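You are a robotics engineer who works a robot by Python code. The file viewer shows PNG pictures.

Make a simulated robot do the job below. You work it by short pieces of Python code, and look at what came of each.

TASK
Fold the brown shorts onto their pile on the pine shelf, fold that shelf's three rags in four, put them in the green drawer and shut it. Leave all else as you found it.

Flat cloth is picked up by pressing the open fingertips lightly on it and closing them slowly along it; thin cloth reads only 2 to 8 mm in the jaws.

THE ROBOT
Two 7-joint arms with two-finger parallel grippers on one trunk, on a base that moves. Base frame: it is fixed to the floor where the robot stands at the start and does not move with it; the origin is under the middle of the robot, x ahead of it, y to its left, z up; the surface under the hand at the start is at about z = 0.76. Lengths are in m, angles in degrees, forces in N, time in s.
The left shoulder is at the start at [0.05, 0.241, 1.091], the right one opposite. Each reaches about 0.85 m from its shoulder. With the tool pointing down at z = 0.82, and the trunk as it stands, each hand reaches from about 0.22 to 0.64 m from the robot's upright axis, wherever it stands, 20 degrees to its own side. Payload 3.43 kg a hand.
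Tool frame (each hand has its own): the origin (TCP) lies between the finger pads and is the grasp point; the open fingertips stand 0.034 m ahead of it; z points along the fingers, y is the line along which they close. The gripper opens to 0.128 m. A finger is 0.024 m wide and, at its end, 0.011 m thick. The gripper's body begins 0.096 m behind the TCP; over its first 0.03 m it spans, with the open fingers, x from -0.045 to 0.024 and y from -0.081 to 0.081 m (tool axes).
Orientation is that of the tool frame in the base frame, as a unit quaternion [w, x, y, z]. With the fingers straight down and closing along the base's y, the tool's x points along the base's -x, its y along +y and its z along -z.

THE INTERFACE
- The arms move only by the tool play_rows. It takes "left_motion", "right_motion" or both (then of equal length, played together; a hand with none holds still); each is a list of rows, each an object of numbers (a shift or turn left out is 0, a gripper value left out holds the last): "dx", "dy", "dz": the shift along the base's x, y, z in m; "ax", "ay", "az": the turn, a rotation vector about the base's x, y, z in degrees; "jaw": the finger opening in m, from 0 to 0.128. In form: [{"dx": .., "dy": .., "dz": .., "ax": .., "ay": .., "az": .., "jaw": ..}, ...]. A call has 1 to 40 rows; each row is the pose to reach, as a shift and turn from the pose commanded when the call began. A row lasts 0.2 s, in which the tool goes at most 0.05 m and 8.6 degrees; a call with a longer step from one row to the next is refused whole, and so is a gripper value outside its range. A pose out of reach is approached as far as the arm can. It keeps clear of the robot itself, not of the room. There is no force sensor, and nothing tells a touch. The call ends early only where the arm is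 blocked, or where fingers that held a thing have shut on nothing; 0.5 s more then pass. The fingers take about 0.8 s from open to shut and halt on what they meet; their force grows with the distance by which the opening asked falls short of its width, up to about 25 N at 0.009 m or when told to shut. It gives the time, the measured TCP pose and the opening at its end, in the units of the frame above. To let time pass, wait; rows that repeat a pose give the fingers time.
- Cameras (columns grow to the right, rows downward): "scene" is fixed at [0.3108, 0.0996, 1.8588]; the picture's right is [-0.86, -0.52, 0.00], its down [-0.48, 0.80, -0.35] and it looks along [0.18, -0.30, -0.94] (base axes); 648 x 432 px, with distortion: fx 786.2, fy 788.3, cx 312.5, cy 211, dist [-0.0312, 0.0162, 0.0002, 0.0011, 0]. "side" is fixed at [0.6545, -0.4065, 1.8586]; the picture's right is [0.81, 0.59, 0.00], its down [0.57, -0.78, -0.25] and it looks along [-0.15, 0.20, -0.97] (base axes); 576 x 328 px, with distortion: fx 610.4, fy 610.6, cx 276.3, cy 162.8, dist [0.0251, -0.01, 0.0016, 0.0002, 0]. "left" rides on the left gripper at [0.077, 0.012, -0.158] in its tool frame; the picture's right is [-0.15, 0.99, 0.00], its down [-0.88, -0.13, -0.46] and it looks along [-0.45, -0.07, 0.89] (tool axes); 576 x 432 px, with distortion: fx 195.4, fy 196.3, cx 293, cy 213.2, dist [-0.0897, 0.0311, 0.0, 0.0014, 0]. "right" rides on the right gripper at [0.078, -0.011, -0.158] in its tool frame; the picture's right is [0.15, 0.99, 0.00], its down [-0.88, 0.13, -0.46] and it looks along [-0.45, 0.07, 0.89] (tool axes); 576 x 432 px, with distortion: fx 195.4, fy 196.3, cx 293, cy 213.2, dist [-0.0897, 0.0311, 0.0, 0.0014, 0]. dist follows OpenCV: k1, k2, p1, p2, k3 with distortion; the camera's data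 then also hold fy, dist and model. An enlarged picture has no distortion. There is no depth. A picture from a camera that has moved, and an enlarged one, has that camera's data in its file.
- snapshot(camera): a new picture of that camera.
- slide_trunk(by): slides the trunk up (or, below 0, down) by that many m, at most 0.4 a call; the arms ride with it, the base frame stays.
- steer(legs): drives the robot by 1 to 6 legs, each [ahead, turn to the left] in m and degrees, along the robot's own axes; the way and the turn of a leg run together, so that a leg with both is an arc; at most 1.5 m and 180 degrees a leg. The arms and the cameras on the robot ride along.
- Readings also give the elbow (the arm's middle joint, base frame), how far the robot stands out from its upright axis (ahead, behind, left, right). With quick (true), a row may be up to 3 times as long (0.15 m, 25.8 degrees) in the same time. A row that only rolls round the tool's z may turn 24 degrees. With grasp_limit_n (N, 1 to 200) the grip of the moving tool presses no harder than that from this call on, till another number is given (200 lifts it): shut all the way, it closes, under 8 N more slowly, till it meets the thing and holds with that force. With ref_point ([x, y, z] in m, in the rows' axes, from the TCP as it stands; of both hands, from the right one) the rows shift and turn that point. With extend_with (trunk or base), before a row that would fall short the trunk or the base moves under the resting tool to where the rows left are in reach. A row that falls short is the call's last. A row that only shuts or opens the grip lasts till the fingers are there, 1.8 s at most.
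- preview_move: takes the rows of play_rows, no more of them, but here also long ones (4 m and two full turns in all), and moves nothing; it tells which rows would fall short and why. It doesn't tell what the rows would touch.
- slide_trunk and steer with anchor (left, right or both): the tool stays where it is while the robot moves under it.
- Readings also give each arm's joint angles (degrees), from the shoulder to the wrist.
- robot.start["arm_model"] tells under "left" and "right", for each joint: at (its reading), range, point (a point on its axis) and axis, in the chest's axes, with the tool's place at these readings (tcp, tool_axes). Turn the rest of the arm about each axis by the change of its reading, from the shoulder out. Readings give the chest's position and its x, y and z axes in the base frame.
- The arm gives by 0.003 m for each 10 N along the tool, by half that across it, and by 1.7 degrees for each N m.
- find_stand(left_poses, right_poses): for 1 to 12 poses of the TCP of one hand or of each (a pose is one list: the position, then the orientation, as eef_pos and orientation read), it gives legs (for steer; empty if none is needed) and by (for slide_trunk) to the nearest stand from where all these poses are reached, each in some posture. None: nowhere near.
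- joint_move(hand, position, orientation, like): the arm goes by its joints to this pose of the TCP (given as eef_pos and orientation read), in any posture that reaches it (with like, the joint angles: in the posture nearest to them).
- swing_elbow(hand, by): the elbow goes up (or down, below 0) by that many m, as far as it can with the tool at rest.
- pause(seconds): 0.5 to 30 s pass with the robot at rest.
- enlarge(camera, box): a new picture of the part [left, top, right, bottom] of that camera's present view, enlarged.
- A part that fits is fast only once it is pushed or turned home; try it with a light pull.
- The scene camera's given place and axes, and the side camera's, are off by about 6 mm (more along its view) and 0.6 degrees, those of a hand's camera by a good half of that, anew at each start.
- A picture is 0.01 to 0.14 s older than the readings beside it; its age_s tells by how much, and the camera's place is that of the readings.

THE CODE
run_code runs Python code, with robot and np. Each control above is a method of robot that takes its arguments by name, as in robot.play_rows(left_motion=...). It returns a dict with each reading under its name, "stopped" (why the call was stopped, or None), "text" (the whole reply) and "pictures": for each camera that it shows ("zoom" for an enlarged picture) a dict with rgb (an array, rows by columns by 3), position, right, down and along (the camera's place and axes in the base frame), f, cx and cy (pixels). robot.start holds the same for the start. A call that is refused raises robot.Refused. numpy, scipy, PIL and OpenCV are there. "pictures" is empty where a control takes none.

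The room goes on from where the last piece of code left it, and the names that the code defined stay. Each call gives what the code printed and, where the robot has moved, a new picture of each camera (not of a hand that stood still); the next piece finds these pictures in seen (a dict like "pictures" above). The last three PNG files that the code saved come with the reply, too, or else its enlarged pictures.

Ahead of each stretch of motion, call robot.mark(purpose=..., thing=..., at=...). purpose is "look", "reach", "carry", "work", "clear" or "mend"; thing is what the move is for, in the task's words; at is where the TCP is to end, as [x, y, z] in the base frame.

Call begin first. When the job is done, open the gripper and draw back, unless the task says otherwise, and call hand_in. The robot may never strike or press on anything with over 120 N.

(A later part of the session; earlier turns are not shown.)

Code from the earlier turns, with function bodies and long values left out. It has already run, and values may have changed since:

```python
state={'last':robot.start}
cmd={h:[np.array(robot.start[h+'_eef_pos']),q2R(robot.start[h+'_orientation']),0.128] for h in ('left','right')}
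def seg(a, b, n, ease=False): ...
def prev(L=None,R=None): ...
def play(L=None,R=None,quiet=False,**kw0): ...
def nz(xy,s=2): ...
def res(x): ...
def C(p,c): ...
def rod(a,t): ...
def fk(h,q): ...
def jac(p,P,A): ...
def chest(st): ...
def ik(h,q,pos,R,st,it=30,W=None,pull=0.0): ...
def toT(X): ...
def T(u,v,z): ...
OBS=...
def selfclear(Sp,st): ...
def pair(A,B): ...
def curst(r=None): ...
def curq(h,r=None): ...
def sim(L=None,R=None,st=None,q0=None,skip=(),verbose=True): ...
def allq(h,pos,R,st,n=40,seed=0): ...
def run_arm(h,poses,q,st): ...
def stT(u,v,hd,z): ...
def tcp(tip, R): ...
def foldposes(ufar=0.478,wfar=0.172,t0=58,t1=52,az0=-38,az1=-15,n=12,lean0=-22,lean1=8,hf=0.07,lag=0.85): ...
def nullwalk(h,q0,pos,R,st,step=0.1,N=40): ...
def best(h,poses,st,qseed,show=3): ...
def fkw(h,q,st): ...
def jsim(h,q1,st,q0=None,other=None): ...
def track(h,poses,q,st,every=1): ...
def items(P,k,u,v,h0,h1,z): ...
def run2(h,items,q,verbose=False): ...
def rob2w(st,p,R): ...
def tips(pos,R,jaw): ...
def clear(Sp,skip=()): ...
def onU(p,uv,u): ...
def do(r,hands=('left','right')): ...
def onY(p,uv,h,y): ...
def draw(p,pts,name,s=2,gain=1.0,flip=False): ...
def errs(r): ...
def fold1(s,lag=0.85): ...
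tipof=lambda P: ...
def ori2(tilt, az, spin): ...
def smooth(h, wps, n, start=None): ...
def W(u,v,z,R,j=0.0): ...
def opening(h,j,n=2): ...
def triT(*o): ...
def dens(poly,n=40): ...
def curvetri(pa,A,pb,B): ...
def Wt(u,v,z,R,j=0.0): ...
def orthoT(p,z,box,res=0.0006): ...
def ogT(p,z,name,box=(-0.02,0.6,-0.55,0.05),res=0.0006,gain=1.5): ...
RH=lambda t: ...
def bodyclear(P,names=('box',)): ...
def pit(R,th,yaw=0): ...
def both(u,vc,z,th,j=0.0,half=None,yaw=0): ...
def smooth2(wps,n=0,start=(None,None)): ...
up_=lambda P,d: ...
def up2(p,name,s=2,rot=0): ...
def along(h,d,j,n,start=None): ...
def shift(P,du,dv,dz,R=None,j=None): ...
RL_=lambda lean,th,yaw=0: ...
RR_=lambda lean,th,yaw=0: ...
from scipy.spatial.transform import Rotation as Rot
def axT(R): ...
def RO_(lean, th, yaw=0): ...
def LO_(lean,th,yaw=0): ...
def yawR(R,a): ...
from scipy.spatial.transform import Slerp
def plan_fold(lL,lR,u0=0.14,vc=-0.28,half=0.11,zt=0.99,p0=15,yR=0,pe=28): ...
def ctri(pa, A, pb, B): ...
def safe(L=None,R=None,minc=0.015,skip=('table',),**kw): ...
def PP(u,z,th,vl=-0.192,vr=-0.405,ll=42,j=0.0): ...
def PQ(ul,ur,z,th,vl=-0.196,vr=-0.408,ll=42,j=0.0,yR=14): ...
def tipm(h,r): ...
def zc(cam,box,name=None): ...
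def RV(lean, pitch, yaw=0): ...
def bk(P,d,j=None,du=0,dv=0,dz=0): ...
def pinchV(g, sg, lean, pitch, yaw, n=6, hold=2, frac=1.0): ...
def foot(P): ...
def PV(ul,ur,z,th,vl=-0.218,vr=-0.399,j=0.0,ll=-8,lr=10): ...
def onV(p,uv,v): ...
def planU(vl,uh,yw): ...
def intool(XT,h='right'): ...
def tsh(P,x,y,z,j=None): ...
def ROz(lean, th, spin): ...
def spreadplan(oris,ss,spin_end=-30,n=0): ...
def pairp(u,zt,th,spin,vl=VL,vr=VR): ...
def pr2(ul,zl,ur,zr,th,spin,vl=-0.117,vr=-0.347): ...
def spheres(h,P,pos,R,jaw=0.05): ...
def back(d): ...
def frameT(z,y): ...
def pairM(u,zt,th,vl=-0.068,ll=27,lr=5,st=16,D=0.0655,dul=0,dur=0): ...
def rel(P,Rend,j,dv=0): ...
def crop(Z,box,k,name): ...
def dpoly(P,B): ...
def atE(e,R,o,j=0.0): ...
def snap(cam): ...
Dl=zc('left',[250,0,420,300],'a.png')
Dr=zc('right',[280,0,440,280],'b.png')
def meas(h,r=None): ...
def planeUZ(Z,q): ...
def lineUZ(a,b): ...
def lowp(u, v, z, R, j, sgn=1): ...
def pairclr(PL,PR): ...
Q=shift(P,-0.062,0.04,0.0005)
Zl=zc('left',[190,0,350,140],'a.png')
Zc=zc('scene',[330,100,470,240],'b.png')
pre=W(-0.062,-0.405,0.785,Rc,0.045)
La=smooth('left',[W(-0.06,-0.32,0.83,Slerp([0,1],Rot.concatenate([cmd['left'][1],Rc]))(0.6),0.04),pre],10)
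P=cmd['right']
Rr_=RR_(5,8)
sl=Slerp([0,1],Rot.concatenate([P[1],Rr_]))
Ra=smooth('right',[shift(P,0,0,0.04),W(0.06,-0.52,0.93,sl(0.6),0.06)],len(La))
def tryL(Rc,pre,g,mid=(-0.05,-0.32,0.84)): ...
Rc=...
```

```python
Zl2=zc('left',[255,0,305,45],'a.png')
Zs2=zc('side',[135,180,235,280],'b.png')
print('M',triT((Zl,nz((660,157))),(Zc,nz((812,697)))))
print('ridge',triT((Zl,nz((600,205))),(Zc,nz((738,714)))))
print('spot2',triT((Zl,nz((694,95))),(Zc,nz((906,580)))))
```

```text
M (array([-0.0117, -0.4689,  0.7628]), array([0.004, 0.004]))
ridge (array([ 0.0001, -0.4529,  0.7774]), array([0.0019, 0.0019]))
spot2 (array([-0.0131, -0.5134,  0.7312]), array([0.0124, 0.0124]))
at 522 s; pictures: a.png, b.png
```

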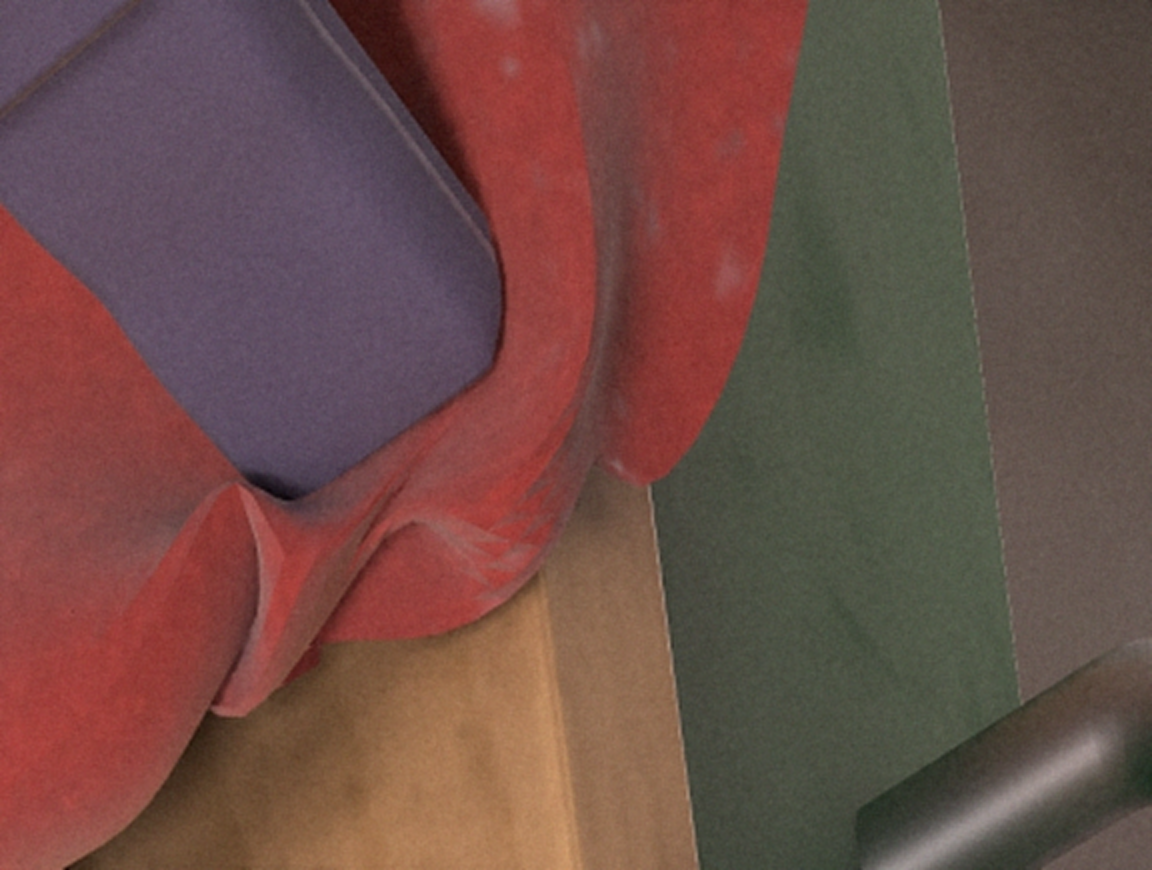

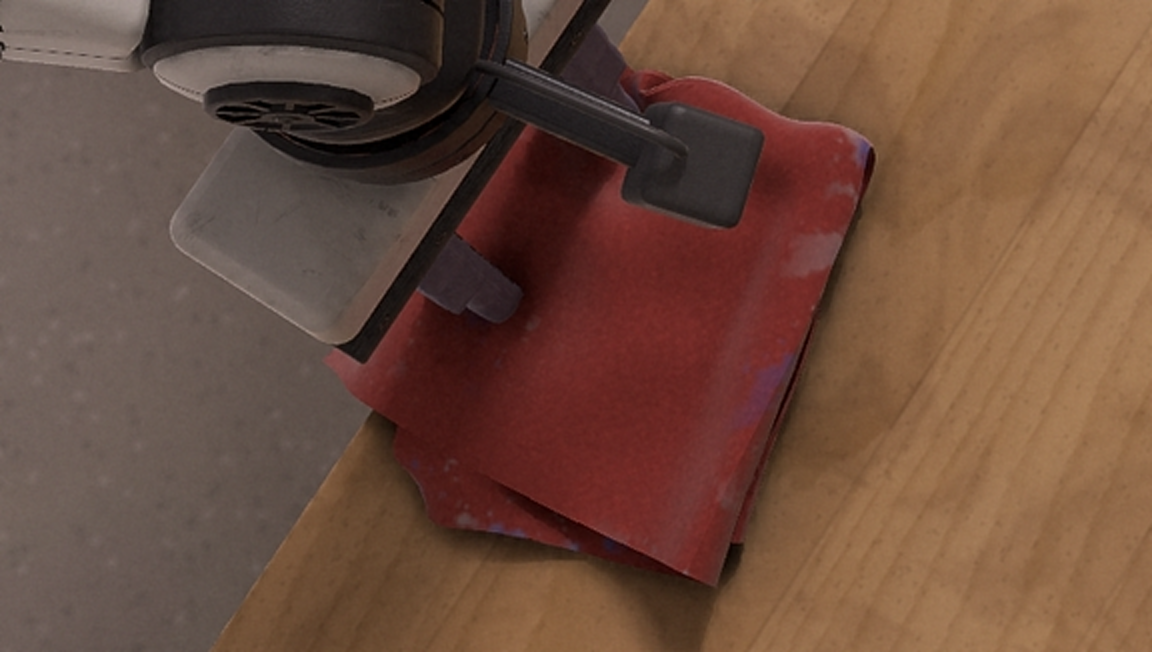

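```python
P=cmd['right']; Q=shift(P,0.0,0.115,-0.0005); Rd=seg(P,Q,8,ease=True)
def tryR(Rc,g,pre):
    sl=Slerp([0,1],Rot.concatenate([Q[1],Rc]))
    Ra=smooth('right',[shift(Q,0,0,0.035),W(-0.04,-0.45,0.81,sl(0.55),0.045),W(*pre,Rc,0.05)],0,start=Q)
    Rb=smooth('right',[lowp(g[0]-0.002,g[1],0.725,Rc,0.065),lowp(*g,Rc,0.0)],6,start=Ra[-1])
    print(axT(Rc).tolist(),round(np.degrees((Rc*Q[1].inv()).magnitude())))
    q=sim(R=Rd+Ra+Rb,skip=('red',)); p=prev(R=Rd+Ra+Rb); return Ra,Rb
for z,y in (((0.62,0.5,-0.6),(0.35,0.5,0.8)),((0.5,0.62,-0.6),(0.2,0.58,0.8)),((0.4,0.7,-0.6),(0.15,0.58,0.8))):
  for s in (1,-1):
    Rc=frameT(z,np.array(y)*s); tryR(Rc,(-0.009,-0.437,0.762),(-0.045,-0.475,0.775))
```

```text
[[-0.7, 0.7, -0.13], [0.36, 0.5, 0.79], [0.62, 0.5, -0.6]] 142
{'r.step': (-28.443, 22), 'r.lim': (2.009, 25), 'r.wallR': (0.003, 31), 'r.handle': (0.016, 35), 'r.purple': (0.04, 7)} n 38
  q {'left': array([  61.,   31.,  -88.,  118., -146.,   70.,   -0.]), 'right': array([  40.,   65.,  -86.,   97., -155.,    0.,  -64.])}
every row is in reach
[[0.7, -0.7, 0.13], [-0.36, -0.5, -0.79], [0.62, 0.5, -0.6]] 66
{'r.step': (-27.639, 19), 'r.wallR': (0.001, 17), 'r.handle': (0.016, 23), 'r.purple': (0.04, 7)} n 26
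  q {'left': array([  61.,   31.,  -88.,  118., -146.,   70.,   -0.]), 'right': array([ 42.,  65., -89.,  97., -74.,  -1.,  35.])}
every row is in reach
[[-0.84, 0.52, -0.17], [0.21, 0.59, 0.78], [0.5, 0.62, -0.6]] 155
{'r.lim': (1.964, 23), 'r.table': (0.046, 37), 'r.wallR': (-0.001, 28), 'r.handle': (0.016, 37), 'r.purple': (0.04, 7)} n 40
  q {'left': array([  61.,   31.,  -88.,  118., -146.,   70.,   -0.]), 'right': array([  68.,   60., -120.,   88., -156.,  -17.,  -61.])}
every row is in reach
[[0.84, -0.52, 0.17], [-0.21, -0.59, -0.78], [0.5, 0.62, -0.6]] 58
{'r.table': (0.046, 22), 'r.wallR': (0.005, 16), 'r.handle': (0.016, 22), 'r.purple': (0.04, 7)} n 25
  q {'left': array([  61.,   31.,  -88.,  118., -146.,   70.,   -0.]), 'right': array([ 28.,  61., -64.,  88., -53.,  23.,  -2.])}
every row is in reach
[[-0.9, 0.41, -0.13], [0.16, 0.59, 0.79], [0.4, 0.7, -0.6]] 161
{'r.lim': (2.537, 31), 'r.table': (0.036, 38), 'r.wallR': (-0.001, 27), 'r.handle': (0.016, 38), 'r.purple': (0.04, 7)} n 41
  q {'left': array([  61.,   31.,  -88.,  118., -146.,   70.,   -0.]), 'right': array([  76.,   55., -132.,   80., -157.,  -30.,  -57.])}
every row is in reach
[[0.9, -0.41, 0.13], [-0.16, -0.59, -0.79], [0.4, 0.7, -0.6]] 56
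{'r.table': (0.036, 21), 'r.wallR': (0.01, 15), 'r.handle': (0.016, 21), 'r.purple': (0.04, 7)} n 24
  q {'left': array([  61.,   31.,  -88.,  118., -146.,   70.,   -0.]), 'right': array([ 30.,  58., -61.,  80., -50.,  36.,  -9.])}
every row is in reach
at 522 s; pictures: scene, side
```

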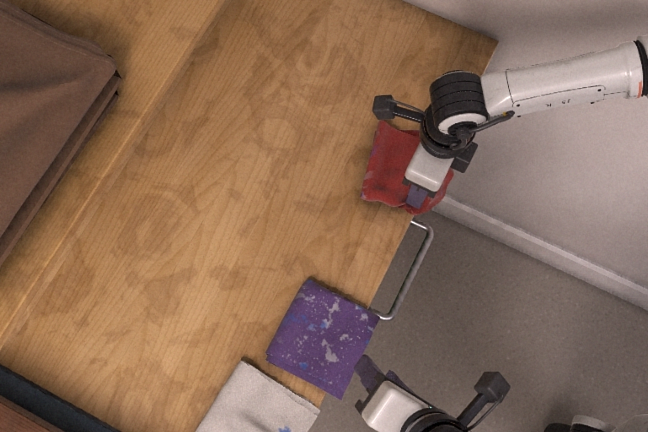

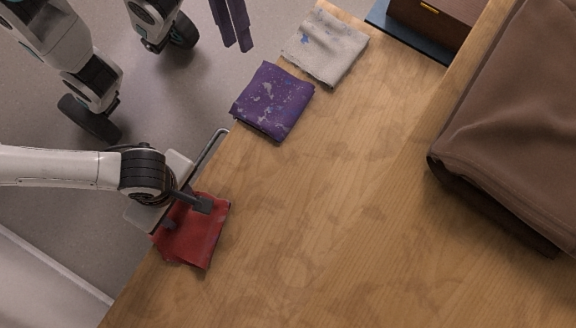

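```python
def swivel(h,q,P,st,sgn,n=40,step=0.05):
    out=[]; q=q.copy()
    for i in range(n):
        p,Rr,Pp,A=fk(h,q); J=jac(p,Pp,A); v=np.linalg.svd(J)[2][-1]
        if i==0:
            _,_,P2,_=fk(h,q+0.01*v); v=v*np.sign((P2[3]-Pp[3])[2])*sgn
        else: v=v*np.sign(v@vp)
        vp=v; q,e,Pw=ik(h,q+step*v,P[0],P[1],st)
        if e>0.002: break
        S=spheres(h,Pw,P[0],P[1],0.05)
        out.append((np.degrees(q).round(0),toT(Pw[3]).round(3),round(clear(S)['wallR'],3),round(selfclear(S,st),3)))
    return out
Rc=frameT((0.45,0.66,-0.6),(-0.18,-0.58,-0.8)); G=W(-0.03,-0.46,0.765,Rc,0.05)
st=curst()
for du,dv,dz in ((0,0,0),(-0.08,0,0),(0,0.06,0),(0,0,-0.12)):
    s2=(st[0]+du,st[1]+dv,st[2],st[3]+dz)
    q,e,Pw=ik('right',np.radians([30,58,-61,80,-50,36,-9]),G[0],G[1],s2)
    print(du,dv,dz,np.degrees(q).round(0),toT(Pw[3]).round(3),round(clear(spheres('right',Pw,G[0],G[1]))['wallR'],3))
    for o in swivel('right',q,G,s2,-1)[4::6]: print('    ',*o)
```

```text
0 0 0 [ 24.  64. -59.  86. -46.  31. -11.] [-0.396 -0.703  1.09 ] 0.024
     [ 18.  62. -50.  86. -54.  33.  -6.] [-0.405 -0.698  1.077] 0.029 0.275
     [ 11.  58. -38.  86. -63.  38.  -2.] [-0.418 -0.689  1.058] 0.038 0.275
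     [  6.  53. -28.  86. -72.  43.   2.] [-0.43  -0.675  1.036] 0.052 0.264
     [  2.  47. -17.  86. -80.  50.   4.] [-0.44  -0.654  1.011] 0.073 0.244
     [ -1.  40.  -7.  86. -89.  58.   5.] [-0.446 -0.627  0.986] 0.1 0.217
     [ -1.  31.   2.  86. -98.  66.   4.] [-0.447 -0.594  0.962] 0.106 0.184
-0.08 0 0 [ 36.  52. -60.  67. -51.  41.  -8.] [-0.417 -0.663  1.066] 0.064
     [ 31.  50. -51.  67. -59.  44.  -5.] [-0.425 -0.656  1.051] 0.071 0.25
     [ 26.  46. -39.  67. -68.  48.  -2.] [-0.433 -0.645  1.032] 0.082 0.238
     [ 22.  42. -28.  67. -78.  54.   0.] [-0.44  -0.629  1.012] 0.098 0.222
     [ 19.  36. -17.  67. -88.  60.   1.] [-0.444 -0.608  0.993] 0.106 0.201
     [ 17.  30.  -6.  67. -97.  66.   1.] [-0.443 -0.582  0.975] 0.106 0.175
     [  17.   23.    4.   67. -107.   73.   -1.] [-0.438 -0.553  0.961] 0.106 0.146
0 0.06 0 [ 21.  65. -54.  78. -40.  40. -20.] [-0.4   -0.648  1.096] 0.079
     [ 15.  63. -44.  78. -47.  42. -16.] [-0.409 -0.643  1.082] 0.084 0.291
     [  9.  59. -33.  78. -56.  46. -11.] [-0.42  -0.633  1.064] 0.094 0.282
     [  4.  54. -22.  78. -65.  51.  -8.] [-0.429 -0.62   1.042] 0.106 0.269
     [  1.  48. -11.  78. -75.  57.  -5.] [-0.436 -0.6    1.017] 0.106 0.25
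     [  0.  41.  -1.  78. -84.  65.  -3.] [-0.438 -0.575  0.993] 0.106 0.225
     [  1.  34.   8.  78. -94.  72.  -3.] [-0.434 -0.546  0.97 ] 0.106 0.195
0 0 -0.12 [ 36.  78. -62. 104. -53.  31.   9.] [-0.412 -0.732  1.044] -0.005
     [ 27.  76. -51. 104. -57.  33.  12.] [-0.417 -0.73   1.034] -0.003 0.275
     [ 17.  74. -39. 104. -62.  36.  15.] [-0.424 -0.727  1.018] 0.0 0.275
     [  9.  70. -27. 104. -68.  41.  18.] [-0.433 -0.72   0.996] 0.007 0.275
     [  3.  64. -17. 104. -75.  47.  21.] [-0.441 -0.708  0.967] 0.019 0.275
     [ -1.  56.  -7. 104. -83.  55.  23.] [-0.448 -0.687  0.932] 0.04 0.275
     [ -1.  47.   1. 104. -90.  65.  24.] [-0.45  -0.658  0.895] 0.069 0.248
at 522 s; pictures: none, as the robot has not moved
```

```python
P=cmd['right']; Q=shift(P,-0.001,0.11,-0.0008); Rd=seg(P,Q,9,ease=True)
Rd+=smooth('right',[shift(Q,-0.002,-0.004,0.025),shift(Q,-0.015,-0.025,0.055)],3,start=Q)
q=safe(R=Rd,skip=('table','red'))
robot.mark(purpose='mend',thing='red rag',at=[float(x) for x in Rd[-1][0]])
r=play(R=Rd); assert not state['bad']
r=do(robot.swing_elbow(hand='right',by=-0.12),hands=())
OBS['red']=([-0.02,-0.48,0.735],[0.11,-0.33,0.795])
Zl=zc('left',[220,0,360,170],'a.png')
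Zc=zc('scene',[300,170,440,310],'b.png')
Zr=zc('right',[170,90,380,260],'c.png')
```

```text
{'r.red': (-0.012, 0), 'r.purple': (0.045, 8)} n 12
  q {'left': array([  61.,   31.,  -88.,  118., -146.,   70.,   -0.]), 'right': array([  66.,   40.,  -80.,   90., -110.,   83.,   47.])}
t 525.1 stopped None base [-0.1286, -0.0897, 1.7] chest [-0.1283, -0.0857, 1.2261] out [0.59, 0.28, 0.44, 0.49]
  left [0.3059, -0.0643, 0.8878] z_t [ 0.47 -0.31 -0.83] gap 0.0308 elbow [0.153, 0.306, 1.093] q [61.1, 31.1, -88.3, 118.2, -145.9, 69.7, -0.4]
  right [0.3747, -0.2812, 0.8548] z_t [ 0.04  0.   -1.  ] gap 0.0476 elbow [0.165, -0.502, 1.13] q [66.8, 39.6, -81.4, 89.8, -109.4, 82.2, 47.1]
t 526.7 stopped None base [-0.1286, -0.0897, 1.7] chest [-0.1285, -0.0858, 1.2258] out [0.59, 0.28, 0.44, 0.43]
  left [0.3058, -0.0645, 0.888] z_t [ 0.47 -0.31 -0.83] gap 0.0308 elbow [0.153, 0.306, 1.093] q [61.2, 31.1, -88.2, 118.2, -145.8, 69.7, -0.4]
  right [0.3742, -0.2813, 0.8547] z_t [ 0.03  0.   -1.  ] gap 0.0476 elbow [0.122, -0.438, 1.011] q [38.4, 24.4, -35.5, 89.7, -140.0, 106.6, 30.4]
at 527 s; pictures: scene, right, side, a.png, b.png, c.png
```

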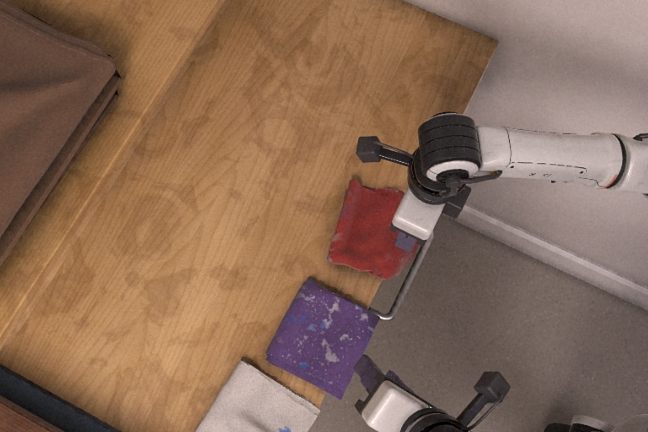

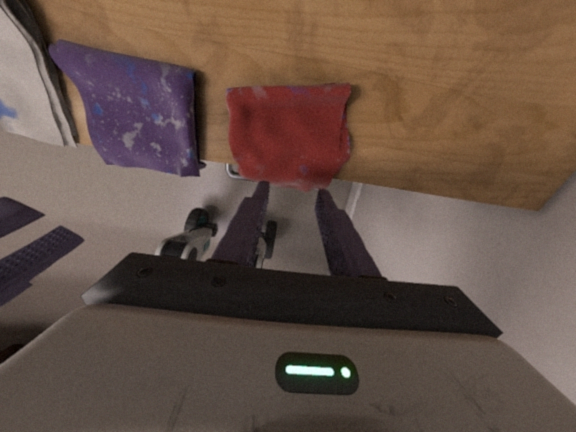

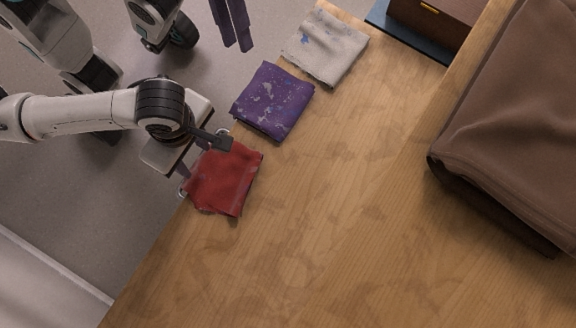

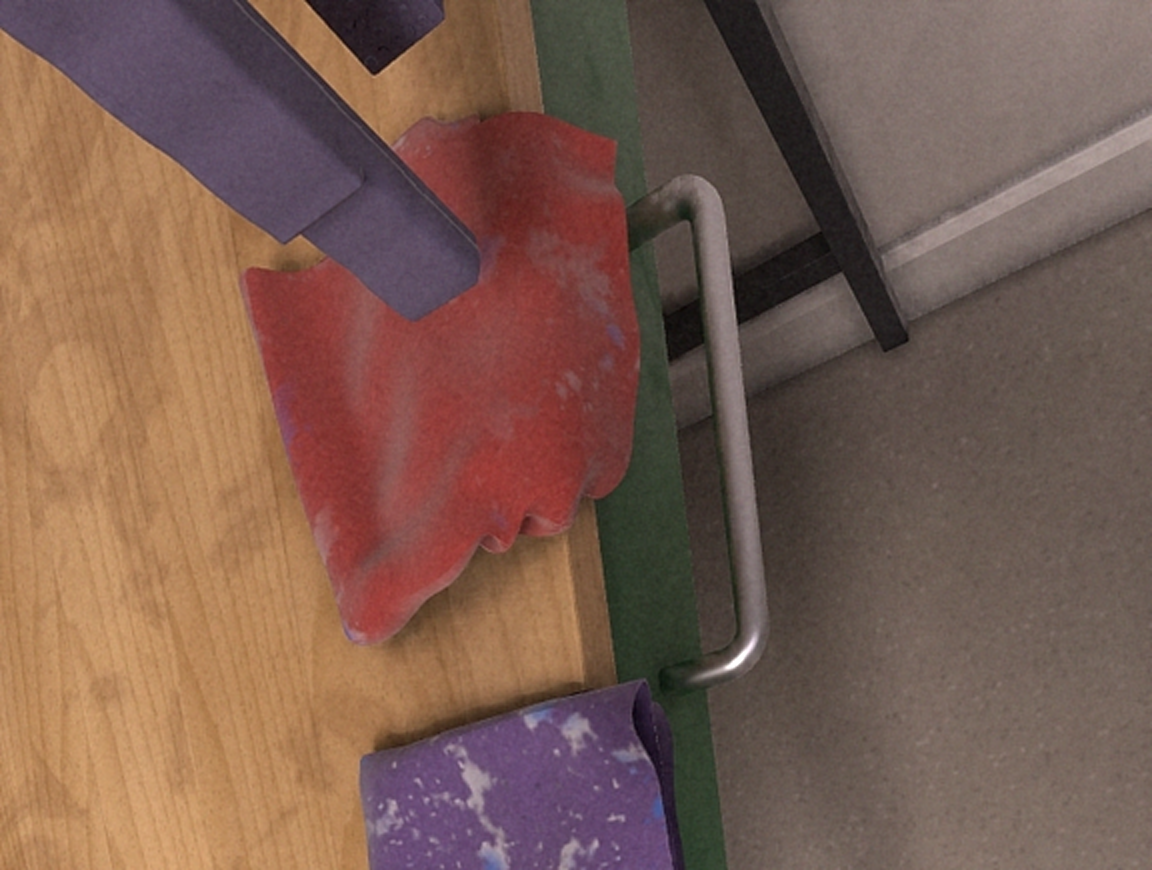

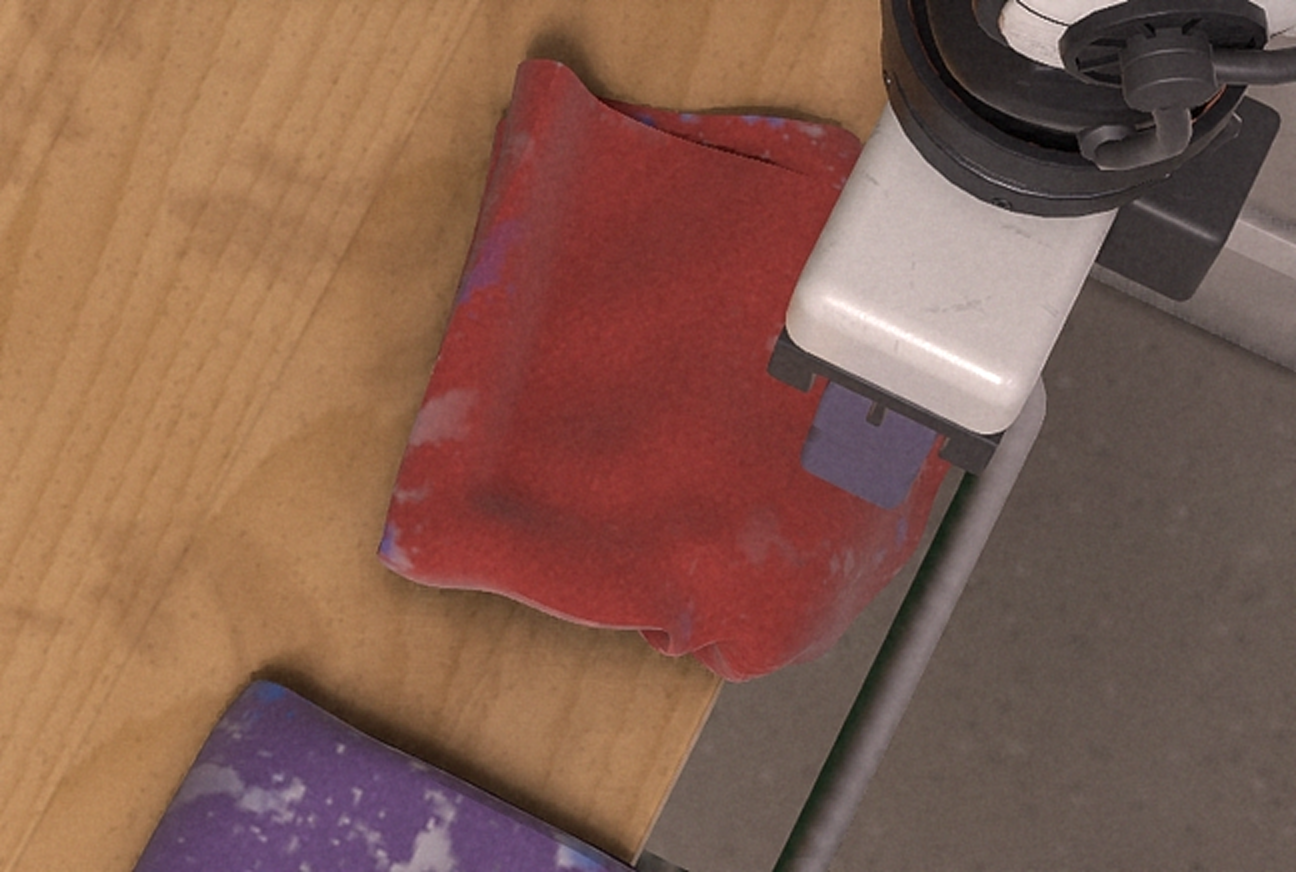

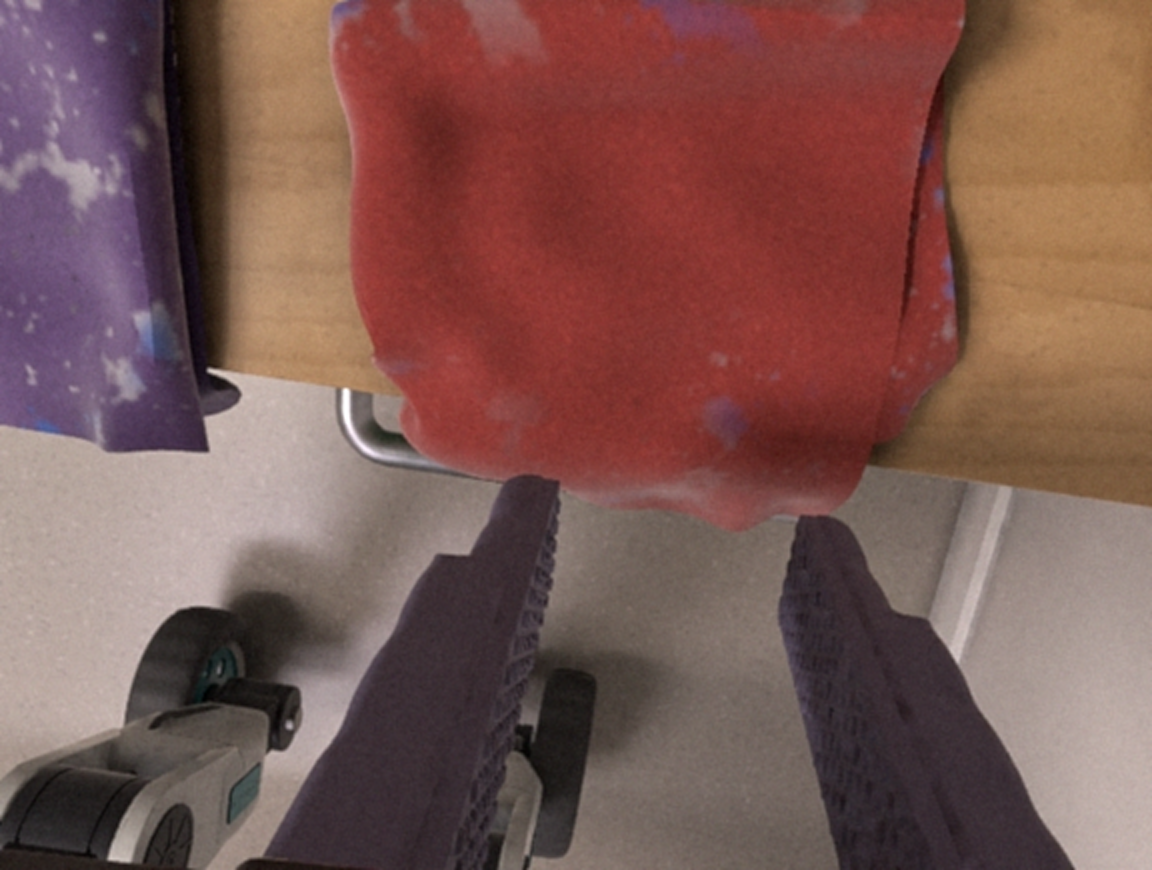

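```python
Rc=frameT((0.54,0.59,-0.6),(-0.26,-0.56,-0.79)); print(axT(Rc))
pre=W(-0.052,-0.505,0.778,Rc,0.05)
sl=Slerp([0,1],Rot.concatenate([cmd['right'][1],Rc]))
Ra=smooth('right',[W(-0.04,-0.475,0.81,sl(0.55),0.05),pre],10)
q=safe(R=Ra,skip=('table','red')); p=prev(R=Ra); assert 'every row is in reach' in p['text']
Rb=smooth('right',[lowp(-0.011,-0.44,0.72,Rc,0.075),lowp(-0.009,-0.44,0.762,Rc,0.0)],6,start=Ra[-1]); sim(R=Rb,q0=q)
robot.mark(purpose='mend',thing='red rag',at=[float(x) for x in pre[0]])
r=play(R=Ra)
Zl=zc('left',[220,0,360,170],'a.png')
Zc=zc('scene',[340,190,450,300],'b.png')
Zr=zc('right',[220,90,370,220],'c.png')
```

```text
[[ 0.8  -0.58  0.15]
 [-0.26 -0.56 -0.79]
 [ 0.54  0.59 -0.6 ]]
{'r.red': (0.017, 2)} n 10
  q {'left': array([  61.,   31.,  -88.,  118., -146.,   70.,   -0.]), 'right': array([-10.,  30.,  13.,  93., -99.,  66.,   8.])}
every row is in reach
{'r.table': (0.049, 4), 'r.handle': (0.012, 3), 'r.red': (-0.012, 1)} n 6
  q {'left': array([  61.,   31.,  -88.,  118., -146.,   70.,   -0.]), 'right': array([  -2.,   25.,    4.,   91., -108.,   61.,   13.])}
t 529.0 stopped None base [-0.1286, -0.0897, 1.7] chest [-0.1286, -0.0859, 1.2259] out [0.48, 0.28, 0.44, 0.52]
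  left [0.3057, -0.0646, 0.888] z_t [ 0.47 -0.31 -0.83] gap 0.0308 elbow [0.153, 0.306, 1.093] q [61.1, 31.1, -88.2, 118.2, -145.9, 69.7, -0.4]
  right [0.3194, -0.3915, 0.7985] z_t [ 0.5   0.63 -0.6 ] gap 0.0504 elbow [-0.094, -0.5, 0.969] q [-10.2, 33.3, 10.1, 92.5, -96.4, 62.8, 8.3]
at 529 s; pictures: scene, right, side, a.png, b.png, c.png
```

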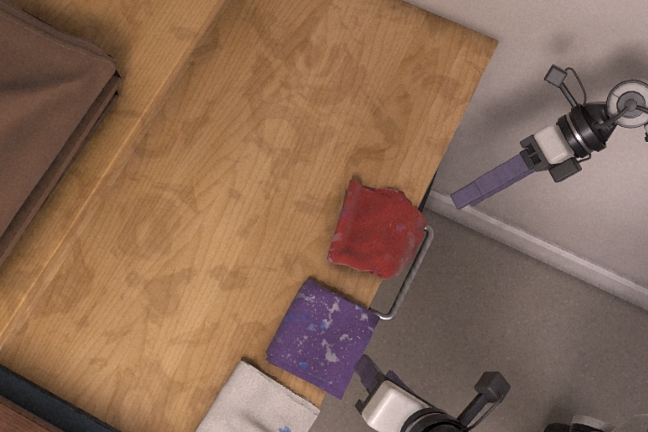

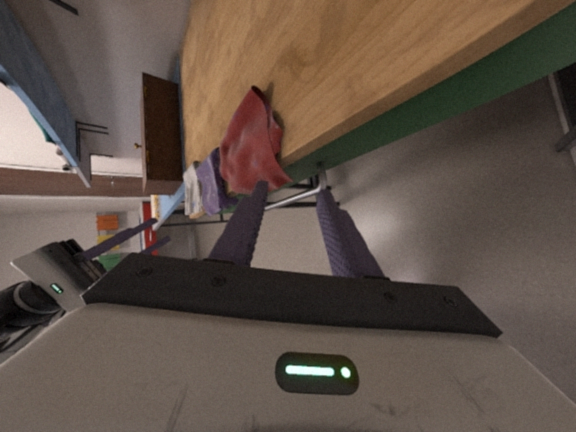

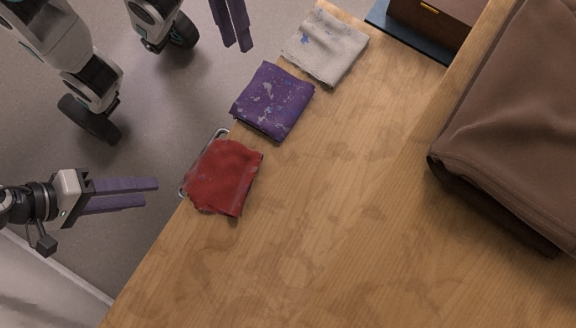

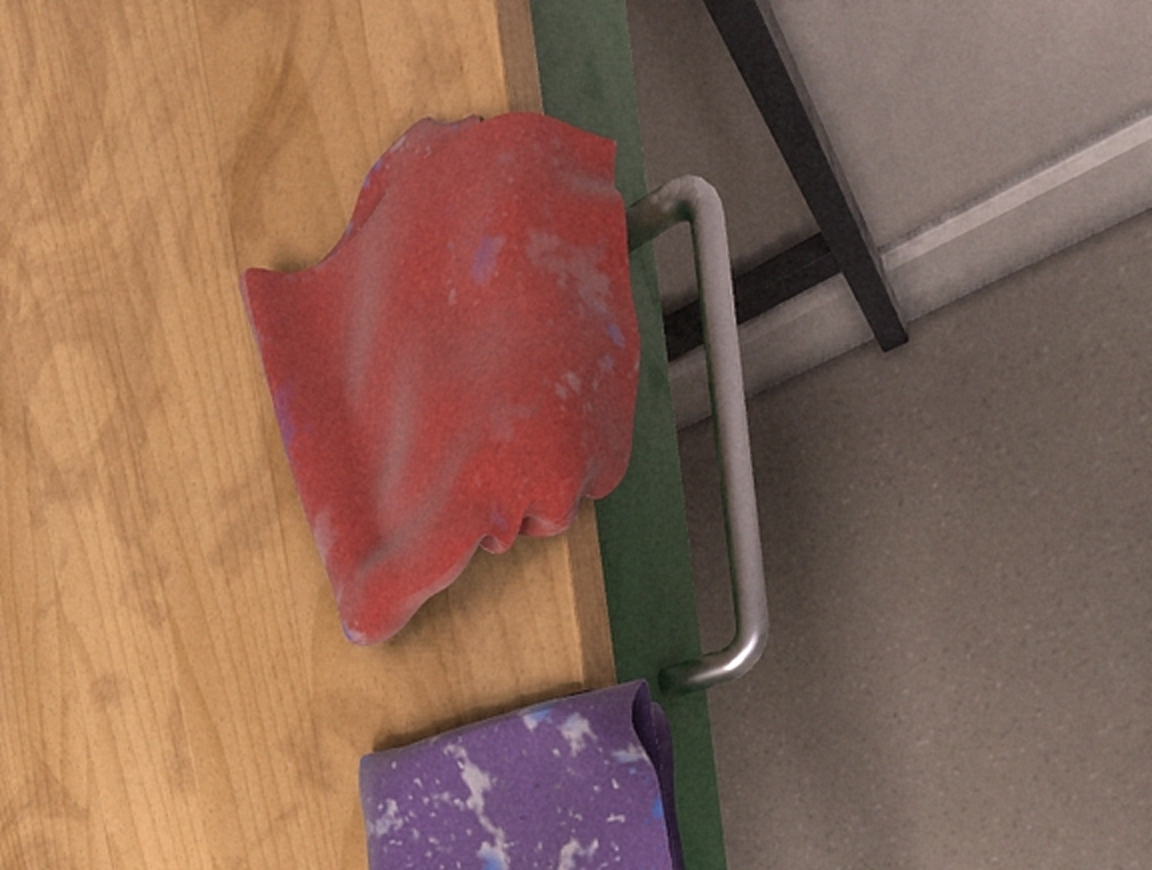

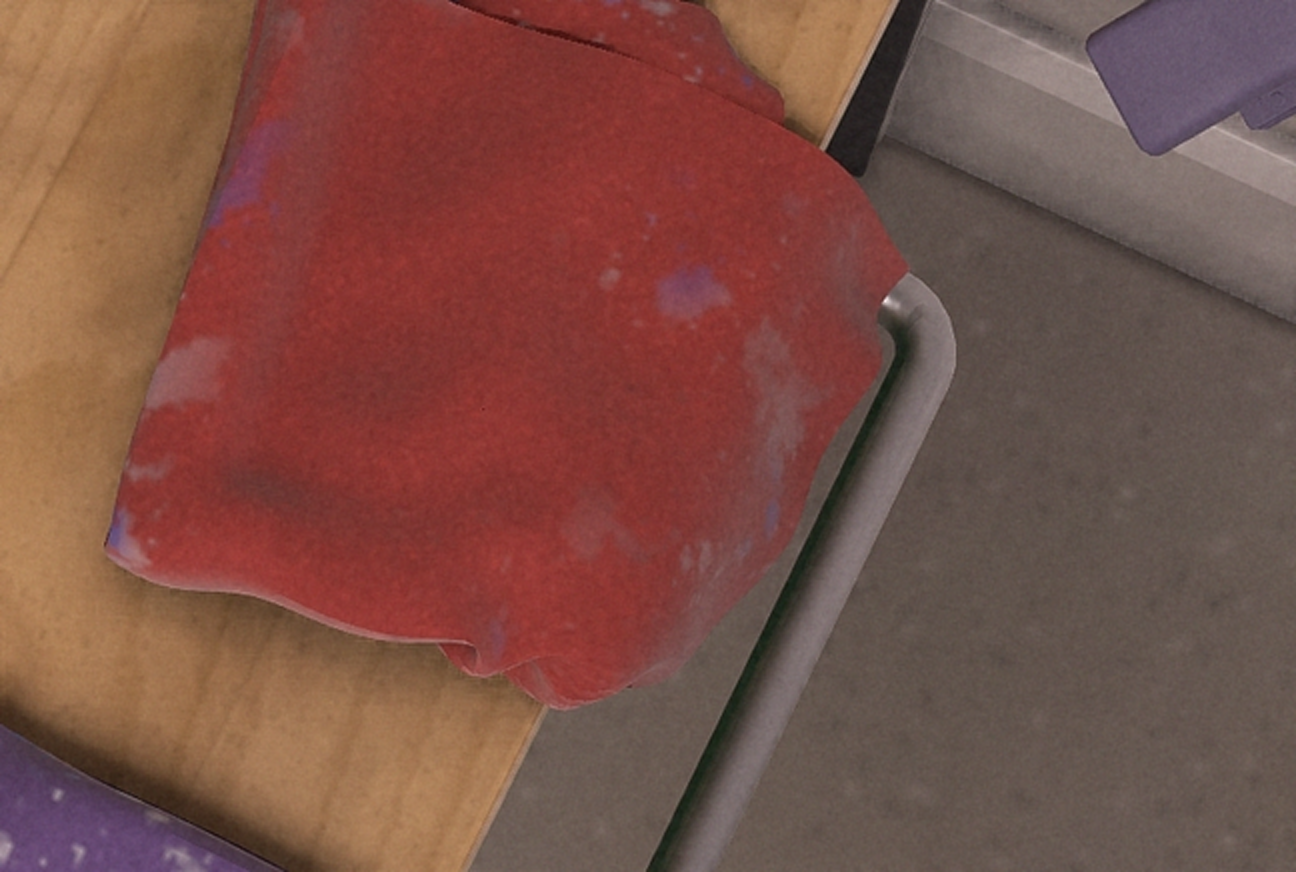

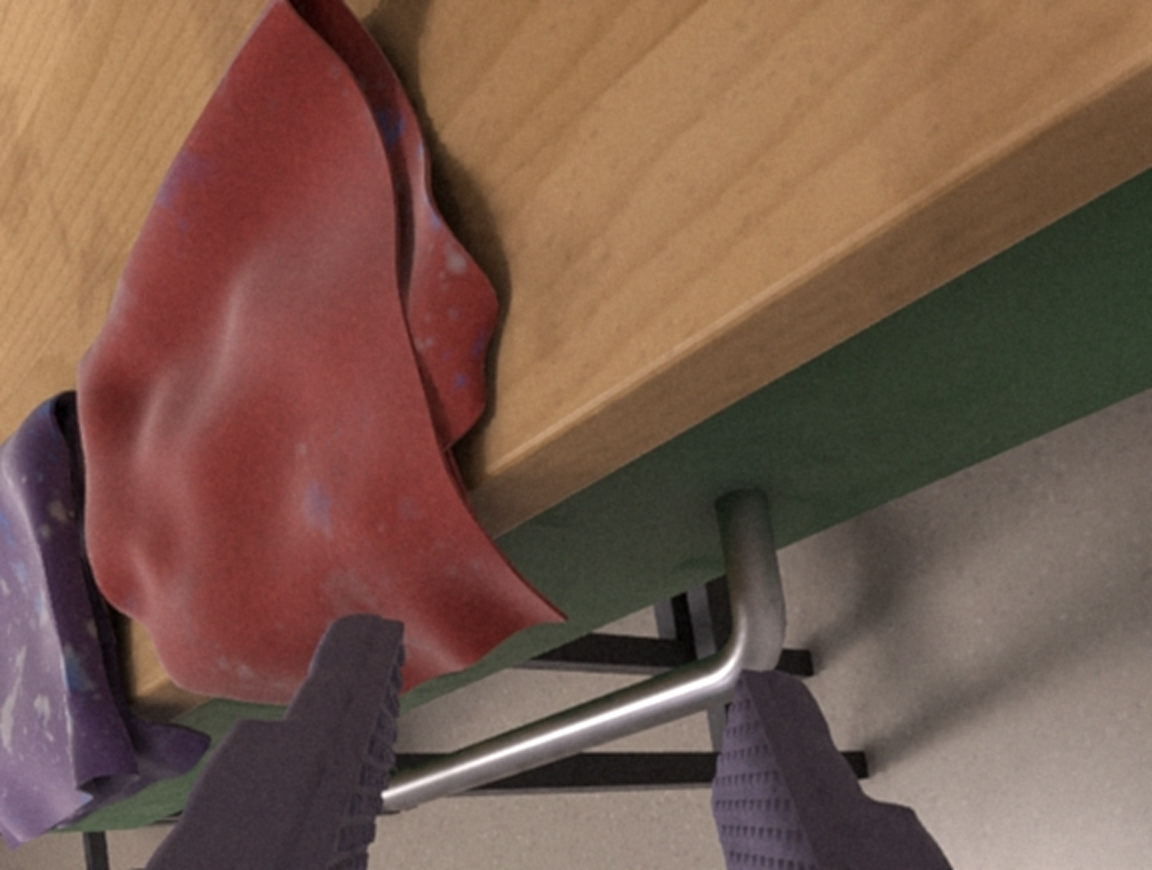

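```python
print('A',triT((Zr,nz((566,621))),(Zl,nz((615,141))),(Zc,nz((908,272)))))
print('valley',triT((Zl,nz((614,185))),(Zc,nz((879,315)))),triT((Zr,nz((515,634))),(Zc,nz((879,315)))))
print('crest',triT((Zl,nz((626,210))),(Zc,nz((882,360)))))
print('edge at table',triT((Zr,nz((462,490))),(Zc,nz((822,150)))))
print('mid',triT((Zl,nz((639,355))),(Zc,nz((783,555)))))
print('handle corner',triT((Zr,nz((757,665))),(Zl,nz((703,192))),(Zc,nz((927,345)))))
print('handle root',triT((Zr,nz((742,500))),(Dl,nz((495,25))),(Dr,nz((503,493)))))
```

```text
A (array([-0.0225, -0.4672,  0.7398]), array([0.0017, 0.0026, 0.0034]))
valley (array([-0.0232, -0.4508,  0.7489]), array([0.001, 0.001])) (array([-0.0211, -0.4534,  0.7411]), array([0.0013, 0.0013]))
crest (array([-0.0269, -0.4422,  0.7497]), array([0.0004, 0.0004]))
edge at table (array([ 0.0013, -0.4702,  0.7635]), array([0.0016, 0.0016]))
mid (array([-0.0263, -0.3991,  0.7524]), array([0.001, 0.001]))
handle corner (array([-0.0317, -0.4749,  0.6906]), array([0.0016, 0.0036, 0.0043]))
handle root (array([ 0.0045, -0.4811,  0.6929]), array([0.0016, 0.0006, 0.0014]))
at 529 s; pictures: none, as the robot has not moved
```

```python
S=[lowp(-0.046,-0.493,0.730,Rc,0.085),lowp(-0.028,-0.470,0.717,Rc,0.10),lowp(-0.0115,-0.447,0.713,Rc,0.10)]
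Ra=smooth('right',S,7)
Rb=[lowp(u,-0.447,z,Rc,j) for u,z,j in ((-0.012,0.719,0.090),(-0.015,0.726,0.080),(-0.018,0.734,0.068),(-0.018,0.742,0.056),(-0.016,0.750,0.043),(-0.013,0.757,0.030),(-0.011,0.762,0.016),(-0.0105,0.765,0.0),(-0.0105,0.765,0.0))]
q=safe(R=Ra+Rb,skip=('table','red'),minc=0.0); p=prev(R=Ra+Rb); assert 'every row is in reach' in p['text']
robot.mark(purpose='mend',thing='red rag',at=[float(x) for x in Rb[-1][0]])
r=play(R=Ra+Rb); print(meas('right'))
Zl=zc('left',[220,0,360,170],'a.png')
Zc=zc('scene',[340,190,450,300],'b.png')
Zr=zc('right',[220,100,370,230],'c.png')
```

```text
{'r.table': (0.049, 6), 'r.handle': (0.003, 6), 'r.red': (-0.012, 12)} n 16
  q {'left': array([  61.,   31.,  -88.,  118., -146.,   70.,   -0.]), 'right': array([  -3.,   28.,    1.,   91., -105.,   59.,   14.])}
every row is in reach
t 532.6 stopped None base [-0.1286, -0.0897, 1.7] chest [-0.1287, -0.0857, 1.2254] out [0.51, 0.28, 0.44, 0.46]
  left [0.3056, -0.0644, 0.8878] z_t [ 0.47 -0.31 -0.83] gap 0.0308 elbow [0.153, 0.306, 1.093] q [61.2, 31.1, -88.2, 118.2, -145.8, 69.8, -0.4]
  right [0.3565, -0.33, 0.7861] z_t [ 0.5   0.63 -0.6 ] gap 0.0024 elbow [-0.06, -0.472, 0.952] q [-2.4, 28.1, 1.4, 90.5, -104.9, 59.0, 13.7]
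[ 0.0003 -0.0001  0.0007]
at 533 s; pictures: scene, right, side, a.png, b.png, c.png
```

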